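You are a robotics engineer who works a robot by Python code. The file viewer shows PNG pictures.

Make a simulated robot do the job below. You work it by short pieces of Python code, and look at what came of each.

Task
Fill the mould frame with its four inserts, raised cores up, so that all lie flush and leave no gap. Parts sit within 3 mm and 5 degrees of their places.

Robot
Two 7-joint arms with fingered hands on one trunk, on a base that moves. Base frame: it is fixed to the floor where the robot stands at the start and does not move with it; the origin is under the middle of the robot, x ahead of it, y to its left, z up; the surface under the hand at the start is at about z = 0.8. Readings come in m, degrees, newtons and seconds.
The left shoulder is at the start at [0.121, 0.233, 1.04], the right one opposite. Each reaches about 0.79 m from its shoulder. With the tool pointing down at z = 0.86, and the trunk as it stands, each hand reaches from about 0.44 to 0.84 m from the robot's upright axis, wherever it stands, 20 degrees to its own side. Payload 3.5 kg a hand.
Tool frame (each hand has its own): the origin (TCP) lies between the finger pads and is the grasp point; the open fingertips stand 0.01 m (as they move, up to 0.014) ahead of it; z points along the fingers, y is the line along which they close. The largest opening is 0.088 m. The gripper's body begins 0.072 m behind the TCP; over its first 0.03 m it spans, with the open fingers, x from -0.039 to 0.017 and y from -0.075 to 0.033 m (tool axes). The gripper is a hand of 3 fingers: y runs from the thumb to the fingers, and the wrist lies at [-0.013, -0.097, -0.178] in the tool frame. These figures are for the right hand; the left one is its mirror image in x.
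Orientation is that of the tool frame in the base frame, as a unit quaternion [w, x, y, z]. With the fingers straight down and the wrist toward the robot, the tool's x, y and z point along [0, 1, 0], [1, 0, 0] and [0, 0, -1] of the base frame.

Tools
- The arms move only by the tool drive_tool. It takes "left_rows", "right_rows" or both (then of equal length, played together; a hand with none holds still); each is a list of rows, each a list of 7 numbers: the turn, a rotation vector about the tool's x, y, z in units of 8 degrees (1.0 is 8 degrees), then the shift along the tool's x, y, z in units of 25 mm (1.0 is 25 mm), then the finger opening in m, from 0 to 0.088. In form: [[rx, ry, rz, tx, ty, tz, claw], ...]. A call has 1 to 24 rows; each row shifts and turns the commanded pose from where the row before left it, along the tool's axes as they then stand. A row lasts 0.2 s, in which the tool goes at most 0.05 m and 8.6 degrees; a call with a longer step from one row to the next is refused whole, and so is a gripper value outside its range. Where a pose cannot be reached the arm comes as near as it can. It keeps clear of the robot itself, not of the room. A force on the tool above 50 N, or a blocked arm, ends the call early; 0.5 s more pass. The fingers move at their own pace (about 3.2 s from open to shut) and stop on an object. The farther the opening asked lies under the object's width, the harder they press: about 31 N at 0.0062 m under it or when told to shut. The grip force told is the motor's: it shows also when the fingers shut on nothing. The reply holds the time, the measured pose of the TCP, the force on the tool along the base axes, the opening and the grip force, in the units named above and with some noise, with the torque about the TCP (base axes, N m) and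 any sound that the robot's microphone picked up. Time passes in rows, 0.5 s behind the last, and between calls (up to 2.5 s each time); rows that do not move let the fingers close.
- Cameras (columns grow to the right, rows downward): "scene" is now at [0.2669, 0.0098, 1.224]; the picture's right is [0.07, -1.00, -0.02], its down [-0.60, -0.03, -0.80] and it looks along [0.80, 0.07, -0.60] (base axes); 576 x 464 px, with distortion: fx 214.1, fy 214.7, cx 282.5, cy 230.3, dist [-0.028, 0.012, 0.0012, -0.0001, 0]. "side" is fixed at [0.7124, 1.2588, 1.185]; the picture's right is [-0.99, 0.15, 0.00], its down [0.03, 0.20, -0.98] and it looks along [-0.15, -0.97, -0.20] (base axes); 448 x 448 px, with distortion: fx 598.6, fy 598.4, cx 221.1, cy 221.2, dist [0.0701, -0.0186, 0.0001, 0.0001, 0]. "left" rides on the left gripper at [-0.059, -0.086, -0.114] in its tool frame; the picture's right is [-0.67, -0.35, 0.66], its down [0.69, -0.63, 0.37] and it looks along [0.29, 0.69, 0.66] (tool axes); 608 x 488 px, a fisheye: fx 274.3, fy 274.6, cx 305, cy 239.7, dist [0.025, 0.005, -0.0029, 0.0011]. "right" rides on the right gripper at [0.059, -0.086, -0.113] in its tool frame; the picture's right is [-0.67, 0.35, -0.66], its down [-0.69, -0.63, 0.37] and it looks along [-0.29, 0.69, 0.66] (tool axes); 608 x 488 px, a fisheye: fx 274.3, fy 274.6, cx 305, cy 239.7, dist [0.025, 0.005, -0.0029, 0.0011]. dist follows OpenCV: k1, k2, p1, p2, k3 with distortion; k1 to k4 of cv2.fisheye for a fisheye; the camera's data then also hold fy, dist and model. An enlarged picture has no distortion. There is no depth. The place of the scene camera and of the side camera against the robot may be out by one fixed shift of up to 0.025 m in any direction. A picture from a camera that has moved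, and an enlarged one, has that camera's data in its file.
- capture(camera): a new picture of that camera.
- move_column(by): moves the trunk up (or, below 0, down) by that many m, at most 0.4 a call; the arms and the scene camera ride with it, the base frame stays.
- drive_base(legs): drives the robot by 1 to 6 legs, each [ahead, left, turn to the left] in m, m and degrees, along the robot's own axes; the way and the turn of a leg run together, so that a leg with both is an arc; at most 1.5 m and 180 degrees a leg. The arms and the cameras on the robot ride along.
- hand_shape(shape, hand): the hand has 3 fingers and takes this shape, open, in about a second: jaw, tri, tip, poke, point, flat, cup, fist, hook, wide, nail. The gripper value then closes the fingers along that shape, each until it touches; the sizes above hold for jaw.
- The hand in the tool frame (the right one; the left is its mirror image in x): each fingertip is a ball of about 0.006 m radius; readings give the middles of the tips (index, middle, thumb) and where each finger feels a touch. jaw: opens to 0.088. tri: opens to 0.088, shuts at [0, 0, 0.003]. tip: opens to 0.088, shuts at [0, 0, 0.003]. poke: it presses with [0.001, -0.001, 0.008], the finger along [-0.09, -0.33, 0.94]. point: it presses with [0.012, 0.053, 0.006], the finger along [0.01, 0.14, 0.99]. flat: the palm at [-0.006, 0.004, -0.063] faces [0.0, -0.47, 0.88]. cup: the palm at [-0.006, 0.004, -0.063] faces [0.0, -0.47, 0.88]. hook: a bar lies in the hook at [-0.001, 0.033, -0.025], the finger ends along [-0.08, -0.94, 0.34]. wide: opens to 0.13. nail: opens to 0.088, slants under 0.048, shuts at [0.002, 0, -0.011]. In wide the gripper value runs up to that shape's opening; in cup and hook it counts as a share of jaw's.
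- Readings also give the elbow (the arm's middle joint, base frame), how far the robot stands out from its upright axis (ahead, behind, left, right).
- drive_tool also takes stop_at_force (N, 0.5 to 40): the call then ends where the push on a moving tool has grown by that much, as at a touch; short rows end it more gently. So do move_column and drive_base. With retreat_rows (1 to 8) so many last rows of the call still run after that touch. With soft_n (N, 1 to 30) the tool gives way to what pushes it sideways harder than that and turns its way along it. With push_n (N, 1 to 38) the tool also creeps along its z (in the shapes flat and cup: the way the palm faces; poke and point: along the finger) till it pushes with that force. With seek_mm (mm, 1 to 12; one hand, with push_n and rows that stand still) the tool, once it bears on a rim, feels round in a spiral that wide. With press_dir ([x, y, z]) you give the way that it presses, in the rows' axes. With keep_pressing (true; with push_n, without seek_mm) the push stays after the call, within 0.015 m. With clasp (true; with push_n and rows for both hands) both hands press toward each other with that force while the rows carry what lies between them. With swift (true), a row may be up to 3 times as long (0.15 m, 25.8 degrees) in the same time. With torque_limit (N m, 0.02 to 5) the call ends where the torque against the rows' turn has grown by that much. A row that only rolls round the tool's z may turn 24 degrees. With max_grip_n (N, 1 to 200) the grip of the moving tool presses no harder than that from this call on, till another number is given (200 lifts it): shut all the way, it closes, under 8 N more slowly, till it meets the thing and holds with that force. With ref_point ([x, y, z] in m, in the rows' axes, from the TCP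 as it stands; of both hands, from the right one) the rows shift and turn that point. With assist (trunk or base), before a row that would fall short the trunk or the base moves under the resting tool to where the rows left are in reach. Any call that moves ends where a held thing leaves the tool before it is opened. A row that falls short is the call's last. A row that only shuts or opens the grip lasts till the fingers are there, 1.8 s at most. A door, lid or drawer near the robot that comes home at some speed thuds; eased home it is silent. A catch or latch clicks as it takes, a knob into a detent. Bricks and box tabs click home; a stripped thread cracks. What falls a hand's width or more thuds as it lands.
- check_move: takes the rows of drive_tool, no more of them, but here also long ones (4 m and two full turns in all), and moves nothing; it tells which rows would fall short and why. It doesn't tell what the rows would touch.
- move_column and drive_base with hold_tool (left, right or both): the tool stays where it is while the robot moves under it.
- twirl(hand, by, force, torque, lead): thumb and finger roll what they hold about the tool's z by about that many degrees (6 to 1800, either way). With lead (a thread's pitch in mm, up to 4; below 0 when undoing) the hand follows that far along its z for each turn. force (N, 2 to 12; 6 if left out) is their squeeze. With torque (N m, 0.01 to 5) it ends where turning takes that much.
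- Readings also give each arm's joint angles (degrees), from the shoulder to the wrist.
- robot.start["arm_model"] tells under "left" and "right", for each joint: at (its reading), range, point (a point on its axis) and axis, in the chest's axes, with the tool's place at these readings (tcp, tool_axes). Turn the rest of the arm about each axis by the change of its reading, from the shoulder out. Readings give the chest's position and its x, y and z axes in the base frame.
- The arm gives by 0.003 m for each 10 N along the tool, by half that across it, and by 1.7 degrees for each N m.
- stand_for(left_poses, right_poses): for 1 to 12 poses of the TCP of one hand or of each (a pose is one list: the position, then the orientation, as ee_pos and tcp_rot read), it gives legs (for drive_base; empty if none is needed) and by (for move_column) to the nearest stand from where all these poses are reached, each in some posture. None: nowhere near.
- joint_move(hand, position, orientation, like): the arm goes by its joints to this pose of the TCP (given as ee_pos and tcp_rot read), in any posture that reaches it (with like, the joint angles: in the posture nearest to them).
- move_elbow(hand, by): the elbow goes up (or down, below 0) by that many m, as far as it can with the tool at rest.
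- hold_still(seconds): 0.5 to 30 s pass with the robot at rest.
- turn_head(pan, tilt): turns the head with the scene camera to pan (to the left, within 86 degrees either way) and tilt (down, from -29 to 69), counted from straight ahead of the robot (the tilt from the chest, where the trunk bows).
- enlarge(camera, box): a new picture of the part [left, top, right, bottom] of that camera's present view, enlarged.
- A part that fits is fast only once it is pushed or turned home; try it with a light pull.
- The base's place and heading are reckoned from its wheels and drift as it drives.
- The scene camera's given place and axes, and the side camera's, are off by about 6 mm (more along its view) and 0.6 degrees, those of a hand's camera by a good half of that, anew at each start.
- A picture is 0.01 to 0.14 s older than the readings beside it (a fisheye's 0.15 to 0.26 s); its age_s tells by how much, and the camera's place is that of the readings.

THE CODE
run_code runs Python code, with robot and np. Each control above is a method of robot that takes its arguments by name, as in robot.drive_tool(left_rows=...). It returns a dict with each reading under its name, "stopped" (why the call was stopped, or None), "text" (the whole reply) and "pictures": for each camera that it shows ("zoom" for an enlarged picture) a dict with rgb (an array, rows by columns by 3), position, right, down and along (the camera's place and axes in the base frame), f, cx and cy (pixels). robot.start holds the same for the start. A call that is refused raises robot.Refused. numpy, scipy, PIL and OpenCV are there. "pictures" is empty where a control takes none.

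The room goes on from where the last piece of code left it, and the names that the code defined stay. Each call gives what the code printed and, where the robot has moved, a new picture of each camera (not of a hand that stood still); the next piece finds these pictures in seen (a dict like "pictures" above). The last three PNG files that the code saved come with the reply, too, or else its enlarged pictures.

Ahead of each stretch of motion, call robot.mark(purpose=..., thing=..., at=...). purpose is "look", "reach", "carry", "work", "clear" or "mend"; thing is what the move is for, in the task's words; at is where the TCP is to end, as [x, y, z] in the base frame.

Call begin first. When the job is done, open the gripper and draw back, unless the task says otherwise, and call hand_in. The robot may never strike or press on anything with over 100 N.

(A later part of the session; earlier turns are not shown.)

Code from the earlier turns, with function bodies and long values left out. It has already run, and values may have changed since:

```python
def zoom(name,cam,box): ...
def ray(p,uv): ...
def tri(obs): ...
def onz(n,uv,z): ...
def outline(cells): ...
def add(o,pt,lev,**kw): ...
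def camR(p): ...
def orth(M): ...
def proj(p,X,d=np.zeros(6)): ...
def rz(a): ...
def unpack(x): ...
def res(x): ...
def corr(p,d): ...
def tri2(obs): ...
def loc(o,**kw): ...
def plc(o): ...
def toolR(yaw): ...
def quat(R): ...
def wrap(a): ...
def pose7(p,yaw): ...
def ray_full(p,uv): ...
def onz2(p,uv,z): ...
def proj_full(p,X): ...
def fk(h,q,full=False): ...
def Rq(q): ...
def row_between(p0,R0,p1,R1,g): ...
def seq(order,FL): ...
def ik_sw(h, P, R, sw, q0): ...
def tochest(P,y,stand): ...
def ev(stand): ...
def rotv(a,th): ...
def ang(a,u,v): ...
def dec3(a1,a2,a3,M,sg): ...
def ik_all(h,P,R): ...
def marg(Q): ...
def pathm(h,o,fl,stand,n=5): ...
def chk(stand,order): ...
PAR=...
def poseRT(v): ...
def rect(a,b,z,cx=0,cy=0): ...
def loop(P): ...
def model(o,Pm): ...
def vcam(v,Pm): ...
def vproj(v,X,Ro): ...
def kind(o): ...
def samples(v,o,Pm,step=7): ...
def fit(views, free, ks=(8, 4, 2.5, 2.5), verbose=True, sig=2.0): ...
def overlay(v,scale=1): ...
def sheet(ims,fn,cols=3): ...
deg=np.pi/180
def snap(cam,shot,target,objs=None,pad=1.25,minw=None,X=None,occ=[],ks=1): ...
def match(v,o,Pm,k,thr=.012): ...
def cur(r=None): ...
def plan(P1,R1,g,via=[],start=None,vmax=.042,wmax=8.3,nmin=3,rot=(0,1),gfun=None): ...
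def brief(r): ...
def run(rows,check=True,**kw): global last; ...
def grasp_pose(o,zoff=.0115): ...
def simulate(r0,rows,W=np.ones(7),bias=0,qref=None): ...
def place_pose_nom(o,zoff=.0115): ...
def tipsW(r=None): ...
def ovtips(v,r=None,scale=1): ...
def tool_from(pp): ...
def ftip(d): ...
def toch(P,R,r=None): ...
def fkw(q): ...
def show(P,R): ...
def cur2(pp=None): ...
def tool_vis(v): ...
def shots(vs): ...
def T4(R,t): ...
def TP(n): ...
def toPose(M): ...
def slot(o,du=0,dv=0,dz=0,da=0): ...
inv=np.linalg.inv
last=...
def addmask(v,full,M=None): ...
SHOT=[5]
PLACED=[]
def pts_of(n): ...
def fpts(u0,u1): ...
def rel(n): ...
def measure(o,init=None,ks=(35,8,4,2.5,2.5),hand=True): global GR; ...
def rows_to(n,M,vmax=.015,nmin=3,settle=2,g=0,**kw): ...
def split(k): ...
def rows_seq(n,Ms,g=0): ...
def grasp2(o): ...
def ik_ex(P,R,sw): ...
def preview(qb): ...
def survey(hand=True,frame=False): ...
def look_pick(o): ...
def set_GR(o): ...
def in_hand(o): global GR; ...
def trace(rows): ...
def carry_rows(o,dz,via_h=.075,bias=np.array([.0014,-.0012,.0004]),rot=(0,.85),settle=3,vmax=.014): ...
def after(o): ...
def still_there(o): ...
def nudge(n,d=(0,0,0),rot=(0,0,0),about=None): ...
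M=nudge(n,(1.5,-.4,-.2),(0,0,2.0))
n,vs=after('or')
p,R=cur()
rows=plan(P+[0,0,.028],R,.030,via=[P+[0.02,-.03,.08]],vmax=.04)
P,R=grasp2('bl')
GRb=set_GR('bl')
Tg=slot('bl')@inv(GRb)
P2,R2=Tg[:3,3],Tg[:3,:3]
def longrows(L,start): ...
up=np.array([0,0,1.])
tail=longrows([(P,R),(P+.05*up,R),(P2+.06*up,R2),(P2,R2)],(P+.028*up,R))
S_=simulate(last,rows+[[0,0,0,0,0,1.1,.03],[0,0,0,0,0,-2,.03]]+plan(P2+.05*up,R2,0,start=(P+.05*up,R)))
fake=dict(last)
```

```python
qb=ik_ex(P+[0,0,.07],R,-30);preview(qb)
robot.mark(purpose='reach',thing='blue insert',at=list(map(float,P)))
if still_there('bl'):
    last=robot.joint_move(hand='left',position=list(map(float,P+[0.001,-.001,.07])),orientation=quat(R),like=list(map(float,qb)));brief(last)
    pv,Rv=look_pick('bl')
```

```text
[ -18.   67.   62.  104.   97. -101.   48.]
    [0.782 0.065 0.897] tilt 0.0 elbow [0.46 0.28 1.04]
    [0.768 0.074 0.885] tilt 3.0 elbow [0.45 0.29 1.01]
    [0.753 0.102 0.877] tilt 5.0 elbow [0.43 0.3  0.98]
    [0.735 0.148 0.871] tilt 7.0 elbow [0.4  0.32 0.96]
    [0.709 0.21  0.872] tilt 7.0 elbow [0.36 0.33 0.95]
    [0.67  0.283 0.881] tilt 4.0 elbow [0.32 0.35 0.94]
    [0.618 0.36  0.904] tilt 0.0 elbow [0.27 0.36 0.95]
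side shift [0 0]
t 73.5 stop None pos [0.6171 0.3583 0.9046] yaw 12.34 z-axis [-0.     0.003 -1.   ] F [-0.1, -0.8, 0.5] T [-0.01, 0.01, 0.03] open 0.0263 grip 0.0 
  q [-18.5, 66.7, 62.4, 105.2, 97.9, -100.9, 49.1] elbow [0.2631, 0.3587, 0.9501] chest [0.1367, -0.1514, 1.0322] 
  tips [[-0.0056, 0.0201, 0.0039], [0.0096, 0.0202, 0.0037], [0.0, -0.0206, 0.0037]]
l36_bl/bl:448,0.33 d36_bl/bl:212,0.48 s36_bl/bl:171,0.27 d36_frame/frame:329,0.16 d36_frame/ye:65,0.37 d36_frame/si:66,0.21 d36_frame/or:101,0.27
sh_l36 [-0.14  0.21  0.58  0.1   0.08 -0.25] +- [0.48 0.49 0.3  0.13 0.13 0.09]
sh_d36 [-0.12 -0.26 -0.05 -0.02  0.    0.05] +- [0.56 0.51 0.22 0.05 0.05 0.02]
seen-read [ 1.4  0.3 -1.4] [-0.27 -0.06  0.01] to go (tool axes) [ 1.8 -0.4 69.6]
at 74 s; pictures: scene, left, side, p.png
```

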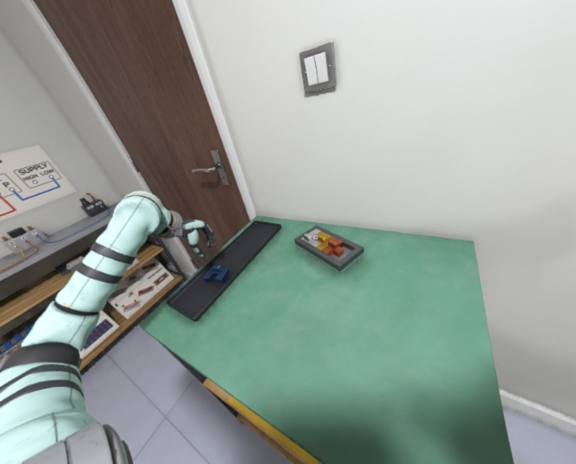

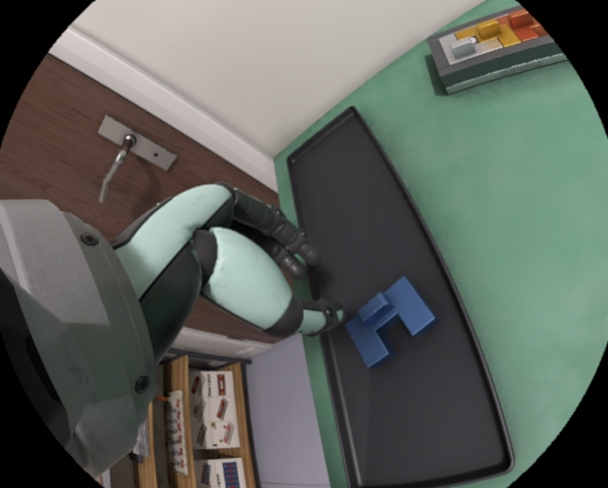

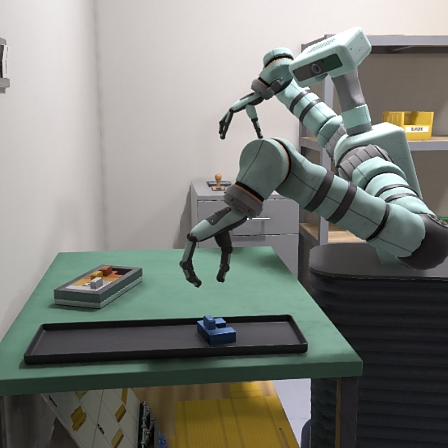

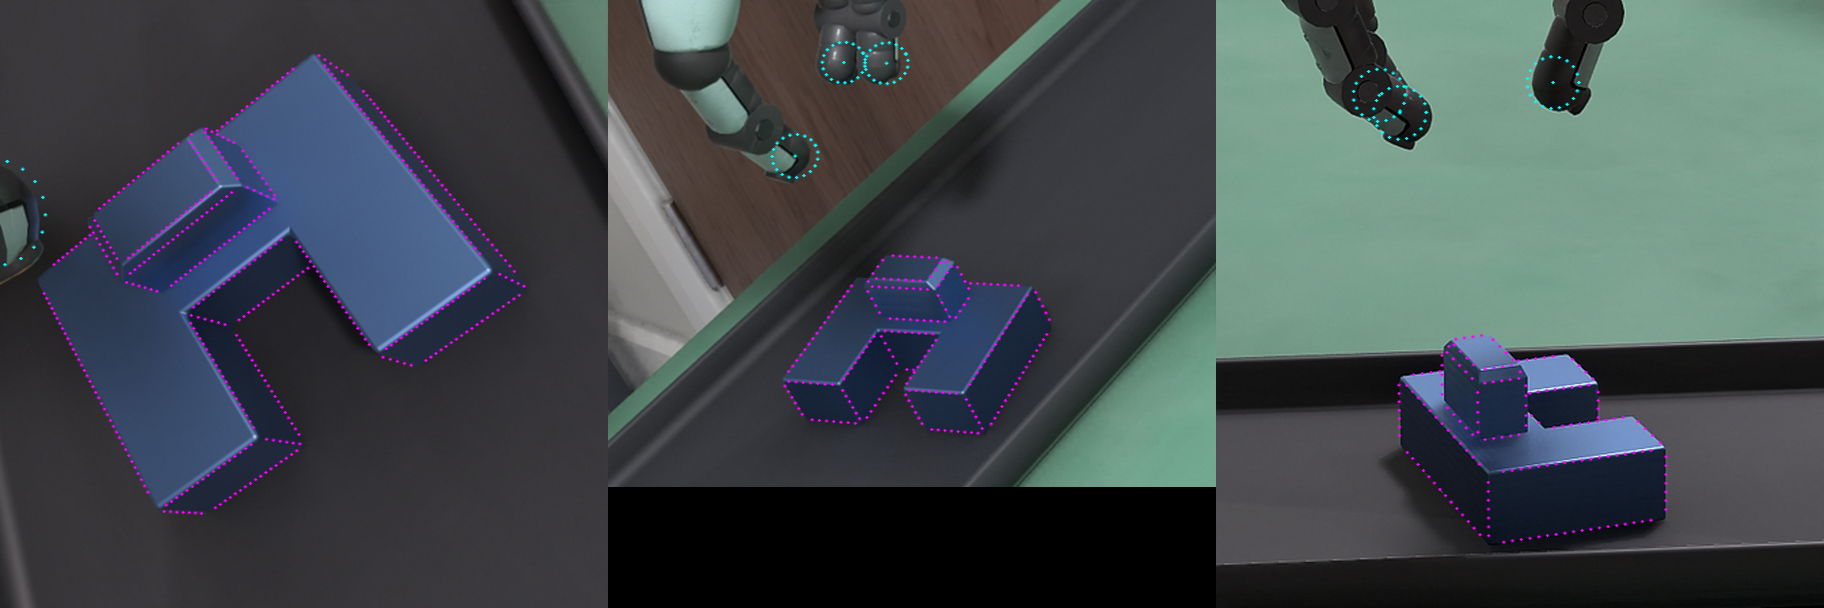

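```python
P,R=grasp2('bl');P=P-R@[.0007,-.0008,0]+[0,0,.0005]
r_=run(plan(P+[0,0,.022],R,.028,start=(pv,Rv),vmax=.022)[:],check=True)
if r_ and still_there('bl'):
    r_=run(plan(P,R,.028,start=(P+[0,0,.022],R),vmax=.012),stop_at_force=5)
    pv,Rv=look_pick('bl')
```

```text
t 74.8 stop None pos [0.6192 0.3602 0.8562] yaw 12.18 z-axis [-0.     0.003 -1.   ] F [-0.1, 0.9, 0.0] T [0.03, -0.01, 0.01] open 0.0263 grip 0.0 
  q [-16.4, 61.5, 56.6, 105.8, 90.9, -95.4, 45.1] elbow [0.2543, 0.3484, 0.923] chest [0.1364, -0.1513, 1.0323] 
  tips [[-0.0056, 0.0201, 0.0039], [0.0096, 0.0202, 0.0037], [0.0, -0.0206, 0.0037]]
   left joints allow a turn about the tool's z of : [100.0, -90.0]
side shift [0 0]
t 76.3 stop None pos [0.6182 0.3607 0.8348] yaw 12.18 z-axis [-0.     0.003 -1.   ] F [0.0, 0.1, -1.1] T [0.04, -0.01, 0.0] open 0.0263 grip 0.0 
  q [-15.7, 58.9, 54.2, 106.1, 87.6, -92.8, 43.3] elbow [0.2492, 0.3415, 0.9076] chest [0.1365, -0.1513, 1.0323] 
  tips [[-0.0056, 0.0201, 0.0039], [0.0096, 0.0202, 0.0037], [0.0, -0.0206, 0.0037]]
   left joints allow a turn about the tool's z of : [100.0, -90.0]
l38_bl/bl:368,0.35 d38_bl/bl:204,0.48 s38_bl/bl:234,0.48 d38_frame/frame:329,0.14 d38_frame/ye:65,0.40 d38_frame/si:66,0.21 d38_frame/or:102,0.29
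sh_l38 [-1.09 -0.32 -0.23  0.04 -0.04  0.03] +- [0.39 0.36 0.18 0.13 0.14 0.08]
sh_d38 [-0.05 -0.27 -0.14 -0.02 -0.    0.03] +- [0.56 0.51 0.22 0.05 0.05 0.02]
seen-read [-0.3  0.2 -0.6] [-0.05  0.04  0.03] to go (tool axes) [-0.7 -0.3  0.6]
at 76 s; pictures: scene, left, side, p.png
```

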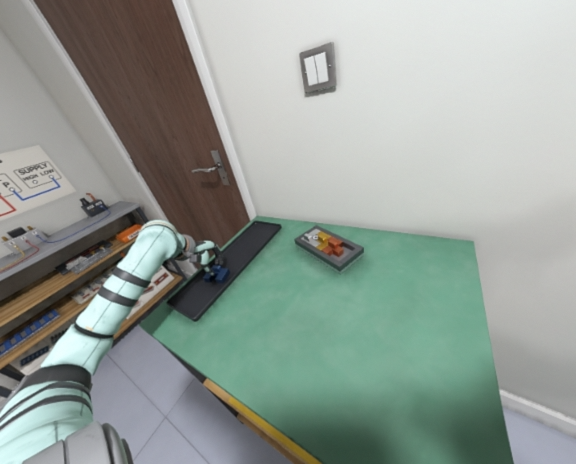

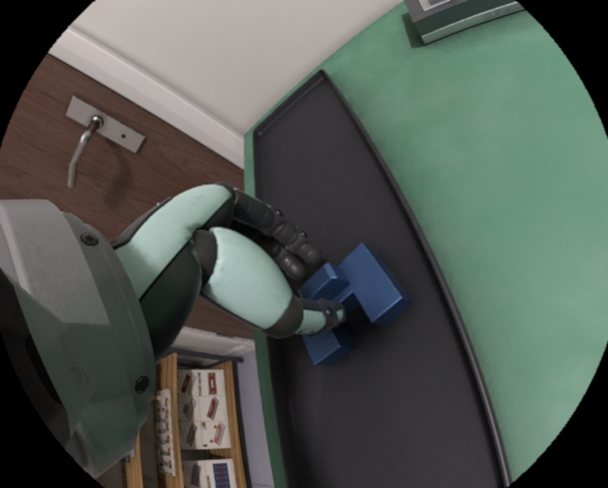

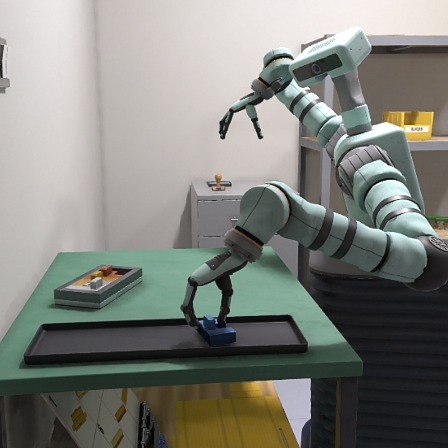

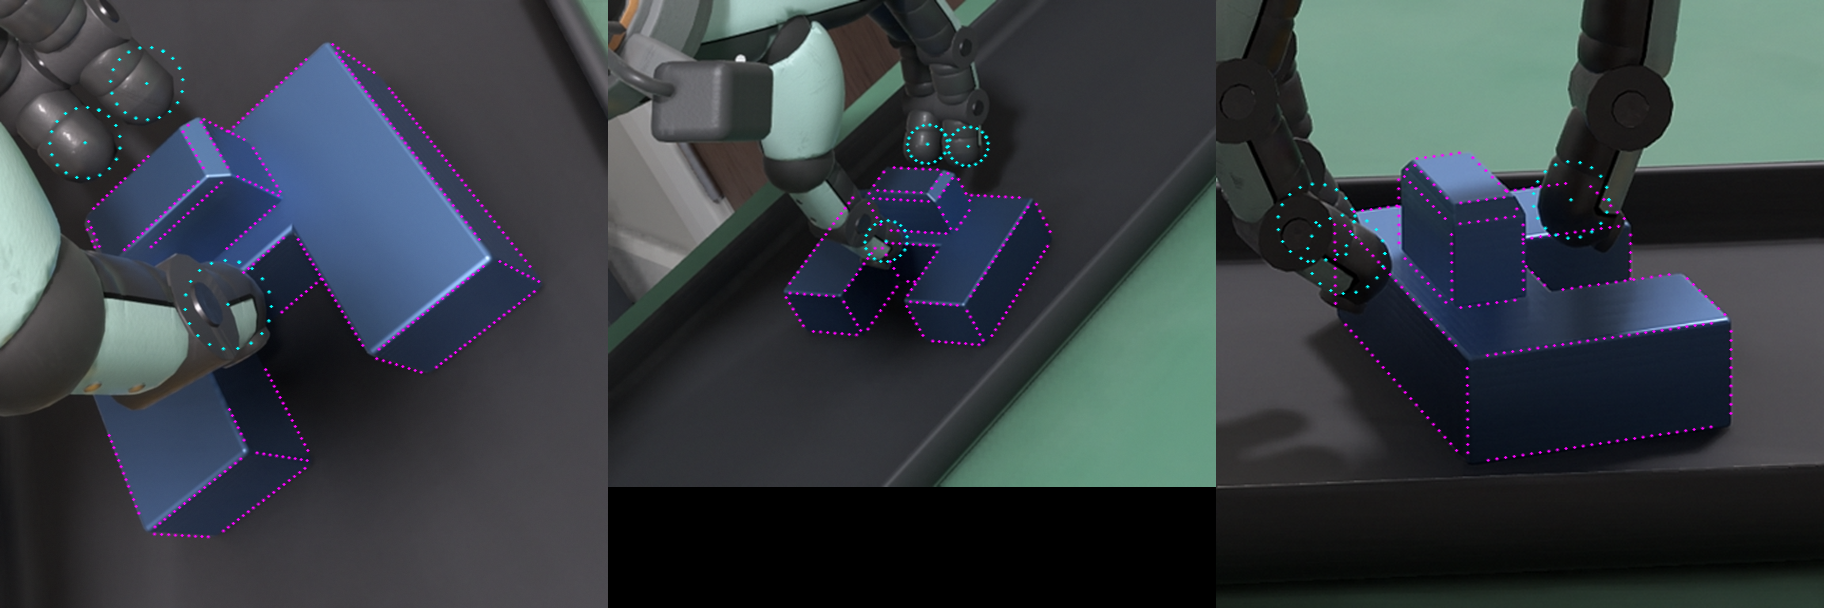

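```python
run([[0,0,0,0,0,0,0]]*2,check=False,max_grip_n=20)
if len(last.get('left_touch',[]))==3 and all(t is not None and len(t)==3 for t in last['left_touch']):
    GR=set_GR('bl');n=in_hand('bl');Tg=slot('bl')@inv(GR)
    robot.mark(purpose='carry',thing='blue insert',at=list(map(float,Tg[:3,3])))
    p,R=cur();run(plan(p+[0.005,-.012,.055],rz(-10*deg)@R,0,via=[p+[0,0,.038]],vmax=.02,rot=(.45,1)))
    n=in_hand('bl')
    rows=carry_rows('bl',.026,bias=np.array([.002,-.002,.0015]),vmax=.024,rot=(0,.88));print(len(rows));print(trace(rows).round(3))
    print(robot.check_move(left_rows=rows[:-1]+[[0,0,0,0,0,1.1,0]])['text'])
    for q,e in simulate(last,rows)[::2]: print('  ',q.round(0),e.round(3))
```

```text
t 77.9 stop None pos [0.6187 0.3607 0.8345] yaw 12.34 z-axis [-0.     0.003 -1.   ] F [0.0, -0.8, 0.1] T [0.04, 0.01, 0.0] open 0.0052 grip 20.0 
  q [-15.7, 58.9, 54.2, 106.1, 87.5, -92.8, 43.4] elbow [0.2492, 0.3415, 0.9076] chest [0.1367, -0.1513, 1.0323] 
  tips [[-0.0111, 0.0055, 0.0032], [0.0099, 0.0096, 0.0035], [-0.0002, -0.0122, 0.0021]]
   left_mean force : [0.2, -0.09, 0.01]
   left_touch : [[-0.0101, 0.0033, 0.0023], [0.0101, 0.0051, 0.0039], [-0.0003, -0.0075, 0.0014]]
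   right_mean force : [-0.31, 0.02, 0.02]
   left joints allow a turn about the tool's z of : [100.0, -90.0]
l39_bl@39/bl@39:350,0.32
bl@39 [614.92 360.6  804.21   0.09   0.09   7.67] +- [0.07 0.09 0.14 0.14 0.16 0.09]
core in tool [-0.84 -1.76 11.97] [-0.    -0.001 -1.   ] [-0.079  0.997 -0.001]
t 79.3 stop None pos [0.6222 0.3478 0.8917] yaw 2.43 z-axis [-0.003  0.003 -1.   ] F [0.4, -0.6, -2.9] T [0.02, -0.04, -0.02] open 0.0035 grip 20.1 
  q [-17.3, 66.0, 60.5, 103.8, 101.1, -97.6, 37.6] elbow [0.2646, 0.3557, 0.9464] chest [0.137, -0.151, 1.0322] 
  tips [[-0.0067, 0.0066, 0.0043], [0.0094, 0.0071, 0.0029], [-0.0014, -0.0122, 0.0042]]
   left_touch : [[-0.0062, 0.0045, 0.0038], [0.0101, 0.0037, 0.0039], [-0.0006, -0.0086, 0.0039]]
   left joints allow a turn about the tool's z of : [80.0, -100.0]
l40_bl@40/bl@40:365,0.37
bl@40 [620.78 349.83 860.81   2.5   -0.58   1.84] +- [0.08 0.07 0.14 0.15 0.17 0.09]
core in tool [-0.22 -1.77 12.91] [-0.04  -0.017 -0.999] [-0.01   1.    -0.017]
21
[[   0.626    0.339    0.892   -0.823]
 [   0.634    0.322    0.894   -7.331]
 [   0.644    0.301    0.895  -15.467]
 [   0.653    0.28     0.897  -23.604]
 [   0.663    0.259    0.898  -31.741]
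 [   0.673    0.238    0.899  -39.879]
 [   0.682    0.216    0.901  -48.017]
 [   0.692    0.195    0.902  -56.157]
 [   0.702    0.174    0.903  -64.296]
 [   0.711    0.153    0.904  -72.436]
 [   0.721    0.132    0.905  -80.576]
 [   0.731    0.11     0.906  -88.716]
 [   0.741    0.089    0.906  -96.856]
 [   0.75     0.068    0.906 -104.995]
 [   0.76     0.047    0.905 -113.133]
 [   0.768    0.028    0.894 -115.129]
 [   0.772    0.021    0.878 -115.129]
 [   0.772    0.02     0.868 -115.129]
 [   0.772    0.02     0.868 -115.129]
 [   0.772    0.02     0.868 -115.129]
 [   0.772    0.02     0.868 -115.129]]
every row is in reach
left fingertips at the last pose, as now bent (base frame): [[0.763, 0.018, 0.835], [0.779, 0.011, 0.835], [0.777, 0.033, 0.836]]
   [-16.  67.  60. 104. 103. -97.  35.] [0.27  0.357 0.944]
   [-12.  70.  55. 102. 110. -97.  25.] [0.294 0.355 0.949]
   [ -5.  74.  47.  98. 119. -98.  13.] [0.325 0.35  0.959]
   [  6.  79.  35.  93. 128. -99.   1.] [0.362 0.341 0.974]
   [  22.   83.   17.   87.  137. -102.  -10.] [0.403 0.323 0.989]
   [  43.   80.   -1.   80.  145. -113.  -16.] [0.451 0.29  0.99 ]
   [  61.   73.  -14.   70.  151. -127.  -20.] [0.497 0.244 0.99 ]
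   [  75.   64.  -25.   57.  159. -142.  -24.] [0.535 0.187 1.   ]
   [  77.   58.  -24.   52.  152. -141.  -28.] [0.546 0.158 0.987]
   [  75.   57.  -23.   52.  151. -140.  -30.] [0.545 0.157 0.981]
   [  75.   57.  -23.   52.  151. -140.  -30.] [0.545 0.157 0.981]
at 79 s; pictures: scene, left, side, p.png
```

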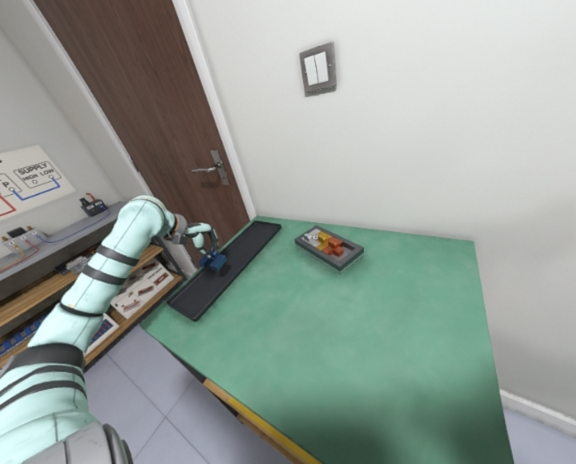

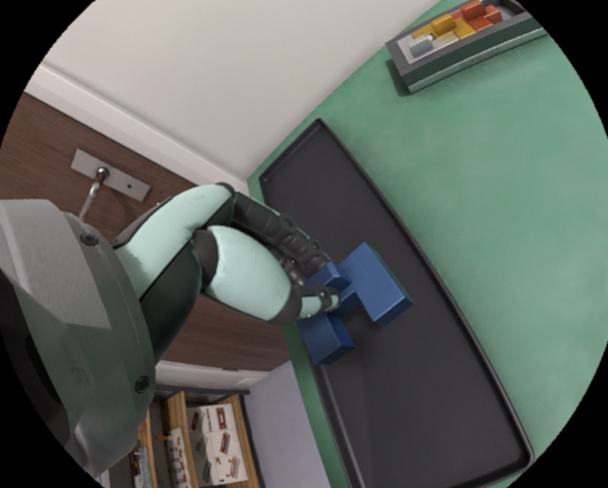

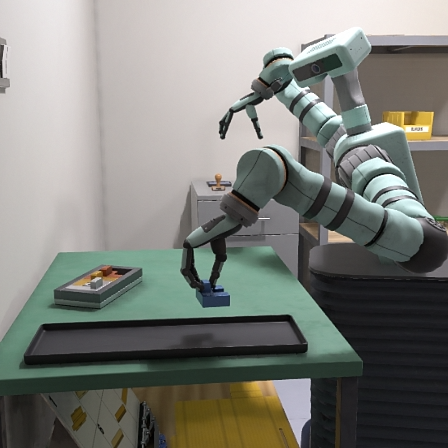

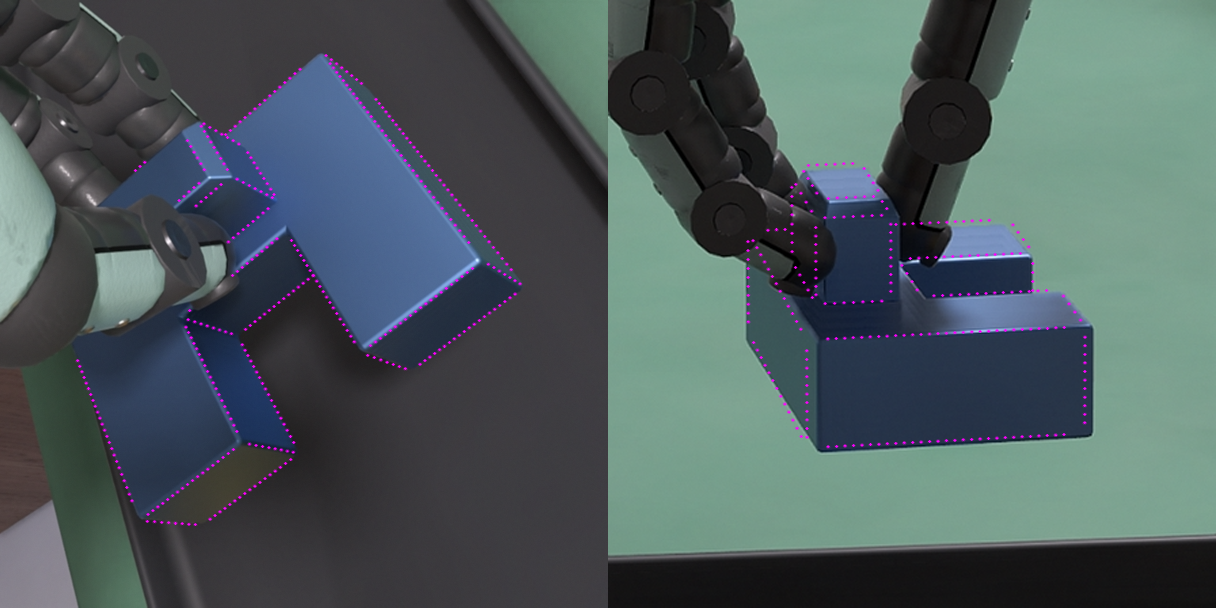

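```python
rows=carry_rows('bl',.026,bias=np.array([.0015,-.003,.0015]),vmax=.021,rot=(0,.88));print(len(rows))
if still_there('frame') and run(rows): n,vs=measure('bl',init=toPose(slot('bl',du=-.001,dz=.026)));split(SHOT[0])
```

```text
23
side shift [ 0 -1]
t 84.5 stop None pos [0.7739 0.019  0.8672] yaw -115.31 z-axis [-0.026  0.032 -0.999] F [0.4, -0.2, -3.6] T [0.0, 0.02, 0.03] open 0.0038 grip 19.9 
  q [78.2, 55.6, -23.4, 46.0, 149.8, -142.4, -31.8] elbow [0.5508, 0.1468, 0.9887] chest [0.1377, -0.1526, 1.0316] 
  tips [[-0.0057, 0.0074, 0.0042], [0.0093, 0.0078, 0.0033], [-0.0009, -0.0112, 0.0035]]
   left_mean force : [-0.11, -0.08, -3.6]
   left_touch : [[-0.0067, 0.0041, 0.004], [0.0091, 0.0044, 0.0033], [-0.0009, -0.0076, 0.0029]]
   right_mean force : [0.1, -0.05, -0.16]
   left joints allow a turn about the tool's z of : [10.0, -180.0]
l42_bl@42/frame:255,0.36 l42_bl@42/bl@42:356,0.47 l42_bl@42/ye:33,0.50 l42_bl@42/or:287,0.51 l42_fa/frame:501,0.33 l42_fa/bl@42:63,0.47 l42_fa/ye:162,0.34 l42_fa/si:284,0.49 l42_fa/or:113,0.46 l42_fb/frame:576,0.29 l42_fb/bl@42:226,0.63 l42_fb/ye:270,0.72 l42_fb/si:89,1.15 l42_fb/or:243,0.56 d42_all/frame:370,0.22 d42_all/bl@42:148,0.84 d42_all/ye:86,0.45 d42_all/si:88,0.21 d42_all/or:54,0.35 s42_bl@42/frame:176,0.19 s42_bl@42/bl@42:149,0.97 s42_bl@42/ye:77,0.54 s42_bl@42/si:101,0.60 s42_bl@42/or:93,0.46 s42_all/frame:253,0.15 s42_all/bl@42:122,1.14 s42_all/ye:62,0.47 s42_all/si:95,0.30 s42_all/or:72,0.38
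sh_l42 [ 3.74  2.14 -2.09  0.34  0.02 -0.54] +- [0.13 0.12 0.1  0.04 0.04 0.04]
sh_d42 [ 0.36 -1.4  -0.15 -0.14 -0.03  0.01] +- [0.96 0.93 0.53 0.07 0.09 0.09]
bl@42 [ 772.99   24.11  836.29    0.14    0.31 -113.29] +- [0.05 0.06 0.08 0.14 0.12 0.08]
bl@42 off slot (u,v,z) mm [ 0.82 -2.02 25.41] rot deg [ 0.34 -0.    2.35]
tool seen [0.7723 0.022  0.8662] minus read [-1.6  3.  -1. ] [0.05 0.69 0.16] core in tool [ 0.49 -1.73 12.97] piece z in tool [-0.042 -0.014 -0.999]
l bl@42 off slot (u,v,z) mm [ 0.81 -2.06 25.3 ] rot deg [ 0.71 -0.    2.25]
     tool [0.7723 0.022  0.8662] core in tool [ 0.57 -1.69 13.06] [-0.037 -0.014 -0.999] [ 0.03   0.999 -0.015]
ds bl@42 off slot (u,v,z) mm [ 0.63 -1.46 25.64] rot deg [-0.14 -0.25  2.41]
d bl@42 off slot (u,v,z) mm [ 0.47 -1.43 25.62] rot deg [-0.08  0.18  1.82]
s bl@42 off slot (u,v,z) mm [ 0.45 -1.59 25.58] rot deg [-0.18 -0.3   2.55]
lds bl@42 off slot (u,v,z) mm [ 0.82 -2.02 25.4 ] rot deg [ 0.3  -0.01  2.38]
     tool [0.7723 0.022  0.8662] core in tool [ 0.49 -1.73 12.98] [-0.043 -0.014 -0.999] [ 0.032  0.999 -0.015]
at 85 s; pictures: scene, left, side, m.png
```

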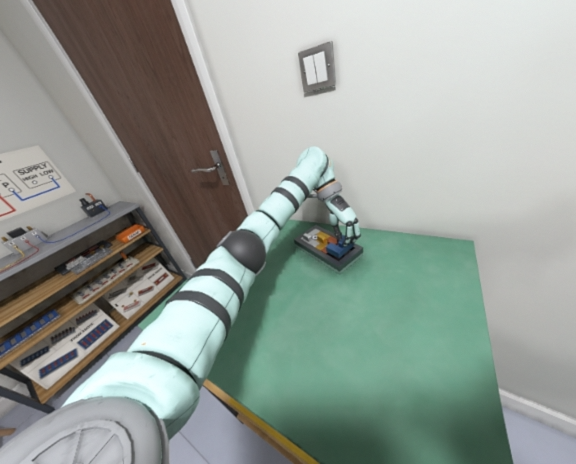

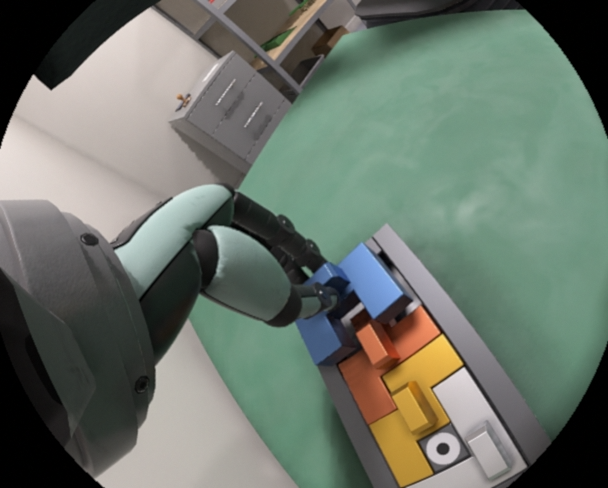

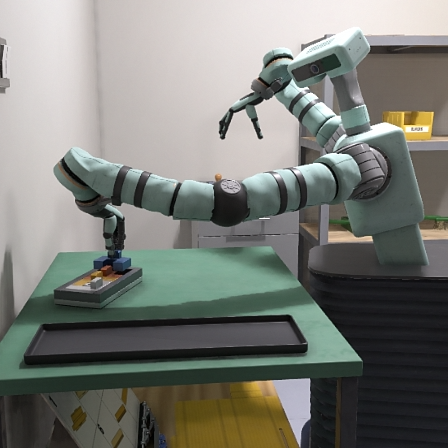

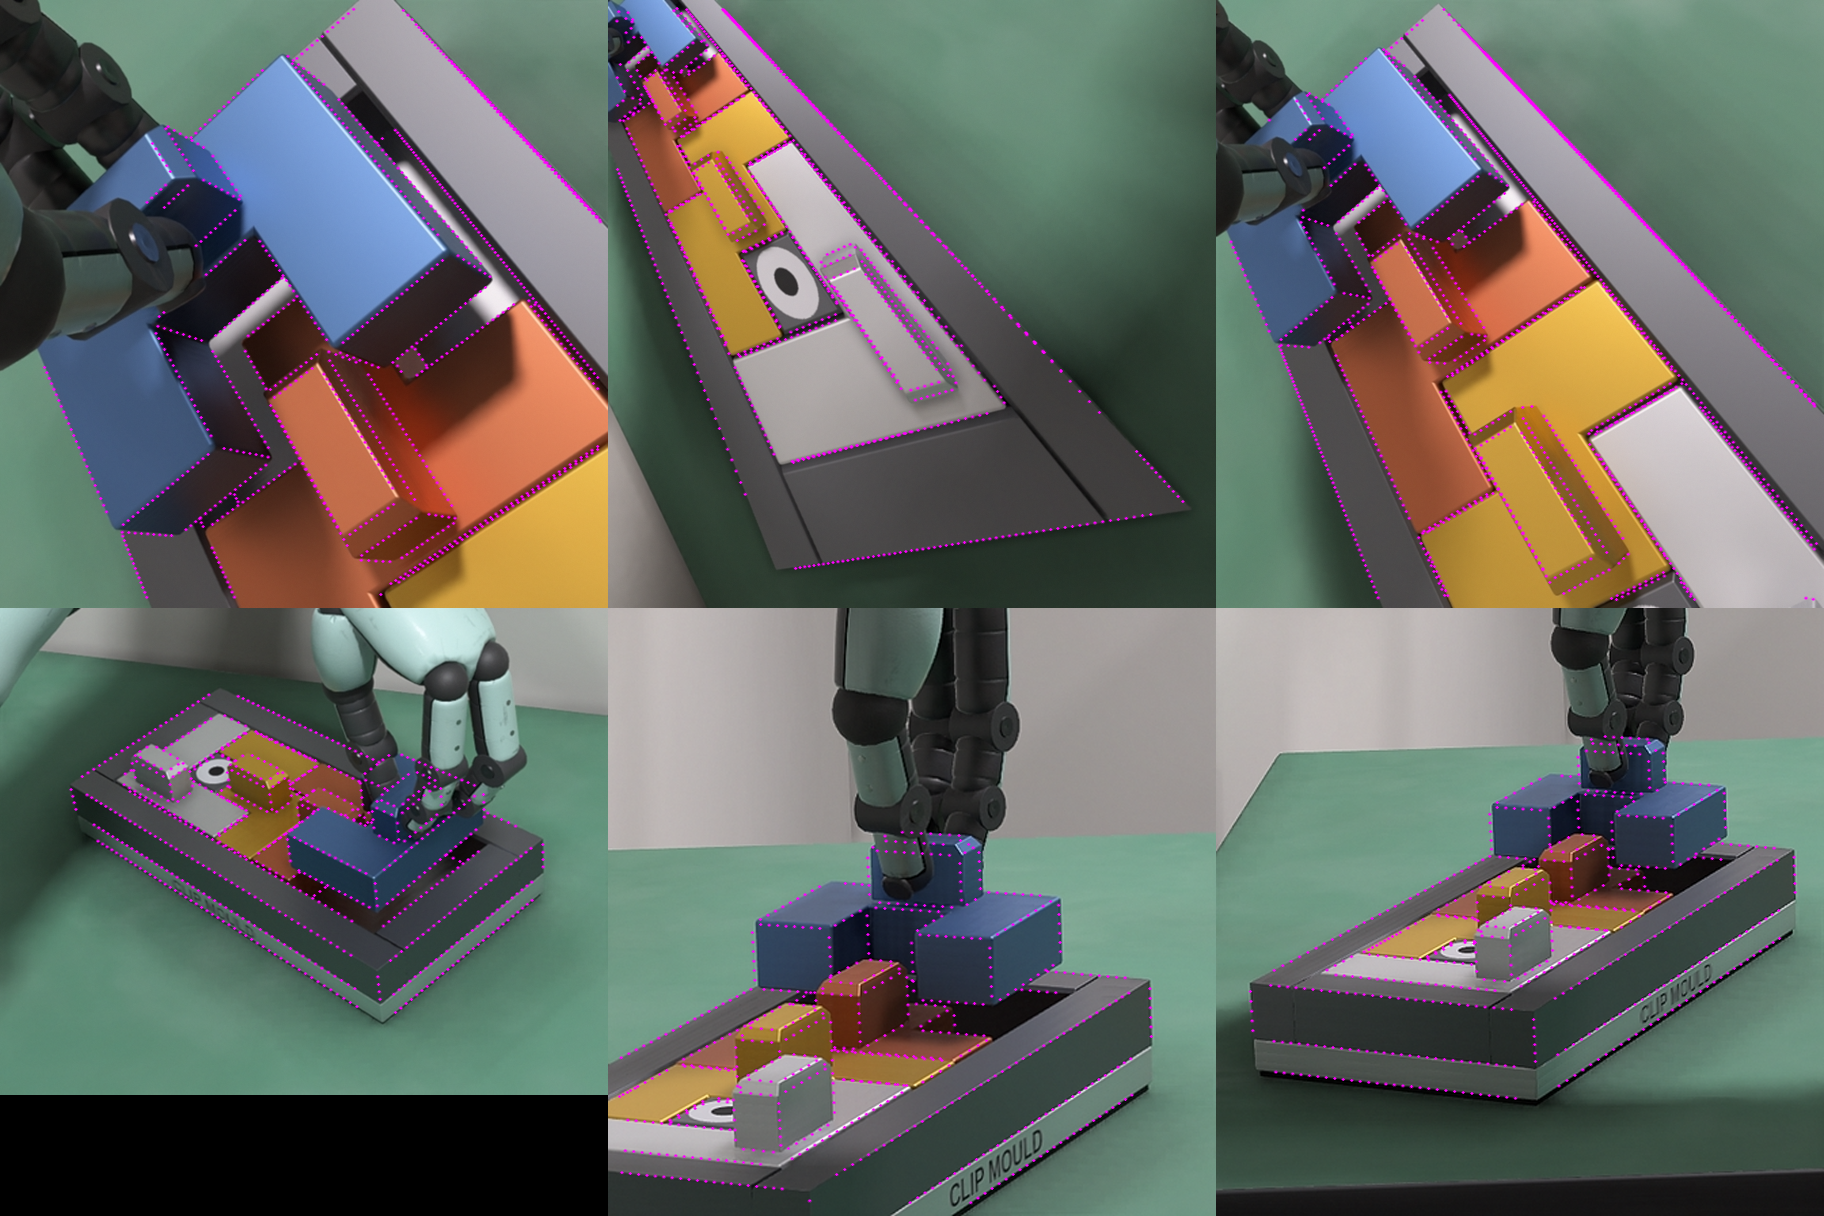

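```python
M=nudge(n,(-.4,1.2,-6.2),(-.1,0,-2.2))
run(rows_to(n,M,nmin=4,settle=3),stop_at_force=4)
n,vs=after('bl');split(SHOT[0])
```

```text
t 86.1 stop None pos [0.7707 0.0187 0.8619] yaw -117.34 z-axis [-0.03   0.03  -0.999] F [-0.7, 0.1, -4.5] T [-0.02, -0.02, -0.02] open 0.0038 grip 20.3 
  q [77.8, 55.3, -23.7, 45.8, 151.0, -143.6, -32.8] elbow [0.5475, 0.1462, 0.9869] chest [0.1377, -0.1526, 1.0316] 
  tips [[-0.0061, 0.0072, 0.0033], [0.0097, 0.0082, 0.0029], [-0.0009, -0.0112, 0.0035]]
   left_mean force : [0.22, 0.28, -3.99]
   left_touch : [[-0.0056, 0.0036, 0.0028], [0.0099, 0.0044, 0.0025], [-0.0004, -0.0076, 0.0028]]
   right_mean force : [-0.1, 0.2, 0.17]
   left joints allow a turn about the tool's z of : [10.0, -180.0]
l43_bl@43/frame:302,0.45 l43_bl@43/bl@43:350,0.70 l43_bl@43/ye:34,0.32 l43_bl@43/or:298,0.74 l43_fa/frame:527,0.34 l43_fa/bl@43:83,0.36 l43_fa/ye:162,0.33 l43_fa/si:297,0.49 l43_fa/or:113,0.50 l43_fb/frame:610,0.33 l43_fb/bl@43:213,0.65 l43_fb/ye:260,0.75 l43_fb/si:95,1.11 l43_fb/or:241,0.83 d43_all/frame:366,0.22 d43_all/bl@43:148,0.54 d43_all/ye:86,0.45 d43_all/si:88,0.24 d43_all/or:57,0.46 s43_bl@43/frame:178,0.14 s43_bl@43/bl@43:153,0.47 s43_bl@43/ye:77,0.52 s43_bl@43/si:101,0.56 s43_bl@43/or:88,0.52 s43_all/frame:250,0.14 s43_all/bl@43:118,0.38 s43_all/ye:63,0.49 s43_all/si:93,0.36 s43_all/or:68,0.40
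sh_l43 [ 3.06 -0.43 -3.09  0.33 -0.02 -0.53] +- [0.12 0.11 0.08 0.04 0.04 0.04]
sh_d43 [ 0.32 -0.99  0.05 -0.1  -0.03 -0.  ] +- [0.97 0.93 0.53 0.07 0.09 0.09]
bl@43 [ 769.26   23.91  830.46    0.36    1.15 -115.37] +- [0.06 0.07 0.08 0.13 0.12 0.08]
bl@43 off slot (u,v,z) mm [-0.97  0.93 19.55] rot deg [1.19 0.17 0.27]
tool seen [0.7686 0.022  0.8609] minus read [-2.1  3.3 -1. ] [0.05 0.58 0.1 ] core in tool [ 0.77 -1.58 13.4 ] piece z in tool [-0.029 -0.013 -1.   ]
l bl@43 off slot (u,v,z) mm [-0.69  1.25 20.16] rot deg [ 2.19  0.14 -0.15]
     tool [0.7686 0.0221 0.8609] core in tool [ 0.63 -1.82 12.86] [-0.012 -0.012 -1.   ] [ 0.025  1.    -0.012]
ds bl@43 off slot (u,v,z) mm [-0.79  1.03 19.64] rot deg [ 0.8  -0.04  0.36]
d bl@43 off slot (u,v,z) mm [-1.17  1.51 19.98] rot deg [1.13 0.03 0.09]
s bl@43 off slot (u,v,z) mm [-1.1   0.83 19.55] rot deg [ 0.75 -0.04  0.44]
lds bl@43 off slot (u,v,z) mm [-0.97  0.94 19.54] rot deg [1.2  0.17 0.27]
     tool [0.7686 0.022  0.8609] core in tool [ 0.77 -1.57 13.41] [-0.029 -0.013 -1.   ] [ 0.032  0.999 -0.014]
at 86 s; pictures: scene, left, side, m.png
```

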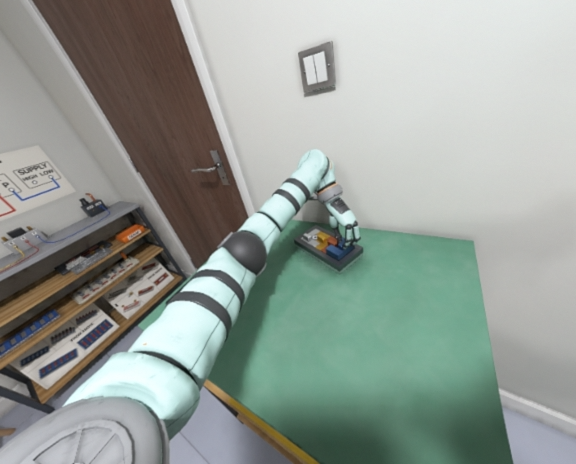

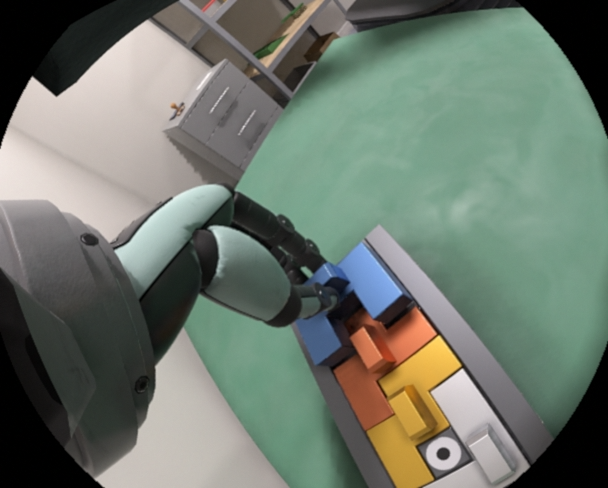

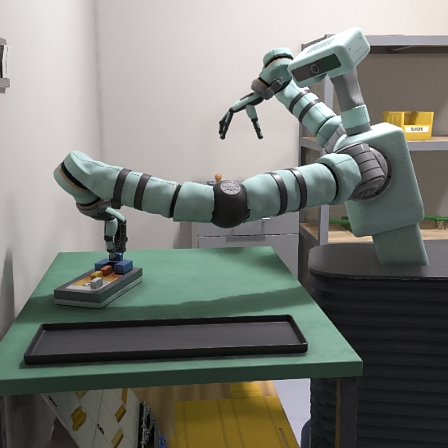

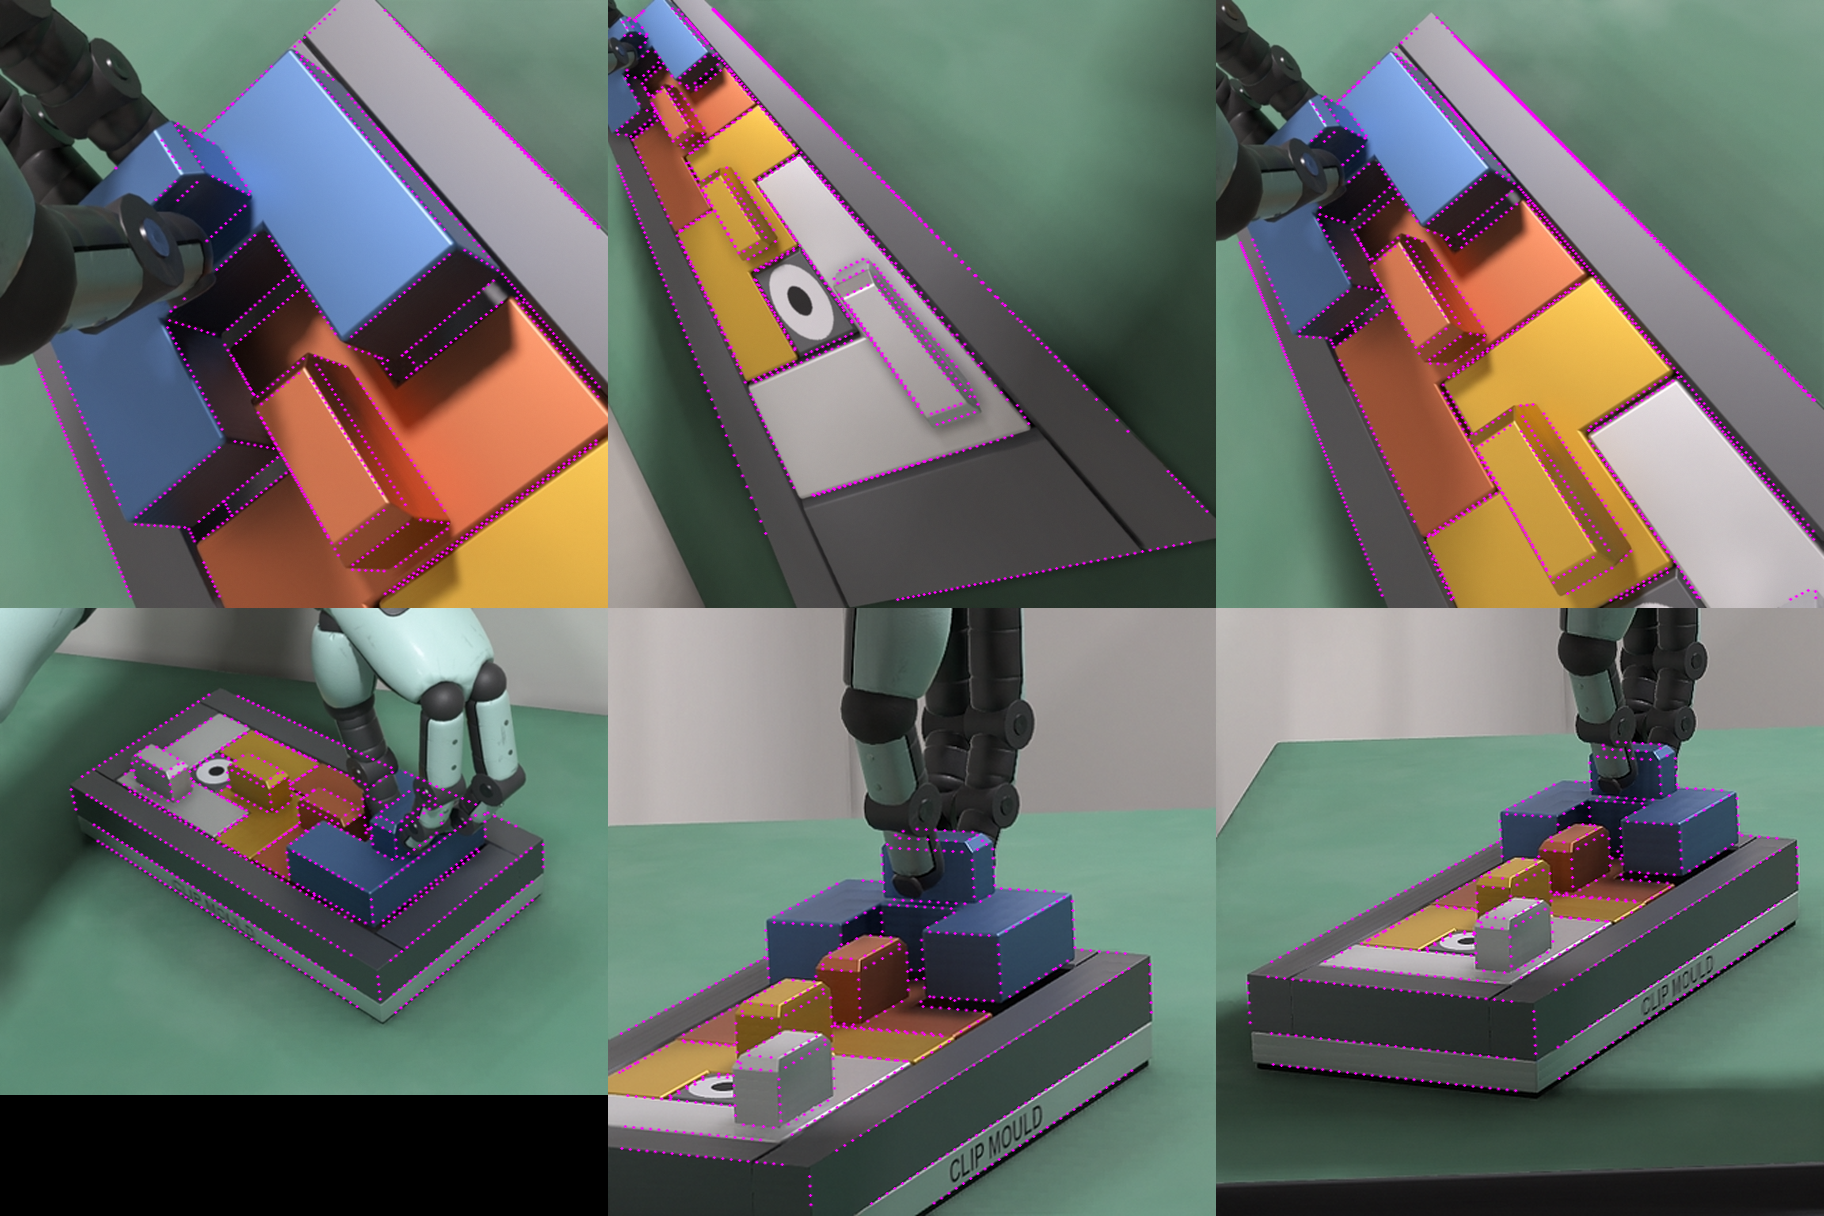

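```python
M=nudge(n,(1.0,-1.1,-1.1),(-.7,0,-.2))
run(rows_to(n,M,nmin=2,settle=2),stop_at_force=4)
n,vs=after('bl');split(SHOT[0])
```

```text
t 87.1 stop None pos [0.773  0.0207 0.8608] yaw -117.78 z-axis [-0.013  0.03  -0.999] F [-0.1, -0.1, -2.9] T [-0.06, -0.01, 0.0] open 0.0038 grip 19.9 
  q [77.7, 55.0, -23.1, 45.5, 149.8, -143.4, -34.3] elbow [0.5483, 0.1432, 0.9857] chest [0.1377, -0.1526, 1.0316] 
  tips [[-0.0061, 0.0072, 0.0033], [0.0097, 0.0082, 0.0029], [-0.0009, -0.0112, 0.0035]]
   left_mean force : [0.04, -0.01, -4.23]
   left_touch : [[-0.0063, 0.0035, 0.0029], [0.0096, 0.0038, 0.0031], [-0.0005, -0.0079, 0.0031]]
   right_mean force : [-0.15, -0.27, -0.29]
   left joints allow a turn about the tool's z of : [10.0, -180.0]
l44_bl@44/frame:323,0.42 l44_bl@44/bl@44:355,0.55 l44_bl@44/ye:52,0.70 l44_bl@44/or:251,1.06 l44_fa/frame:542,0.25 l44_fa/bl@44:86,0.53 l44_fa/ye:160,0.45 l44_fa/si:291,0.43 l44_fa/or:98,0.54 l44_fb/frame:615,0.24 l44_fb/bl@44:215,0.73 l44_fb/ye:259,0.68 l44_fb/si:100,1.28 l44_fb/or:209,0.72 d44_all/frame:368,0.21 d44_all/bl@44:151,0.64 d44_all/ye:86,0.41 d44_all/si:88,0.21 d44_all/or:58,0.47 s44_bl@44/frame:182,0.16 s44_bl@44/bl@44:151,0.48 s44_bl@44/ye:78,0.53 s44_bl@44/si:102,0.54 s44_bl@44/or:84,0.59 s44_all/frame:244,0.13 s44_all/bl@44:115,0.40 s44_all/ye:63,0.47 s44_all/si:94,0.33 s44_all/or:64,0.43
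sh_l44 [ 3.7   0.65 -2.15  0.17  0.07 -0.33] +- [0.11 0.1  0.08 0.03 0.03 0.04]
sh_d44 [ 0.19 -0.96  0.11 -0.09 -0.02 -0.  ] +- [0.98 0.93 0.54 0.08 0.09 0.09]
bl@44 [ 772.1    25.15  828.68    0.46    0.2  -115.87] +- [0.05 0.07 0.07 0.14 0.12 0.08]
bl@44 off slot (u,v,z) mm [ 1.38 -1.16 17.85] rot deg [ 0.38 -0.32 -0.22]
tool seen [0.7709 0.0231 0.8586] minus read [-2.1  2.4 -2.2] [-0.04  0.39  0.06] core in tool [ 0.6  -1.75 12.98] piece z in tool [-0.024 -0.011 -1.   ]
l bl@44 off slot (u,v,z) mm [ 1.94 -1.01 18.05] rot deg [ 1.05 -1.27 -0.38]
     tool [0.771  0.0231 0.8587] core in tool [ 0.58 -2.01 12.95] [-0.013  0.005 -1.   ] [0.03  1.    0.005]
ds bl@44 off slot (u,v,z) mm [ 1.14 -1.17 17.87] rot deg [ 0.06 -0.31 -0.37]
d bl@44 off slot (u,v,z) mm [ 0.85 -0.72 18.23] rot deg [ 0.19 -0.32 -0.62]
s bl@44 off slot (u,v,z) mm [ 1.15 -1.24 17.88] rot deg [ 0.03 -0.31 -0.19]
lds bl@44 off slot (u,v,z) mm [ 1.33 -1.17 17.83] rot deg [ 0.38 -0.24 -0.24]
     tool [0.7709 0.0231 0.8586] core in tool [ 0.6  -1.73 12.98] [-0.024 -0.013 -1.   ] [ 0.032  0.999 -0.013]
at 87 s; pictures: scene, side, m.png
```

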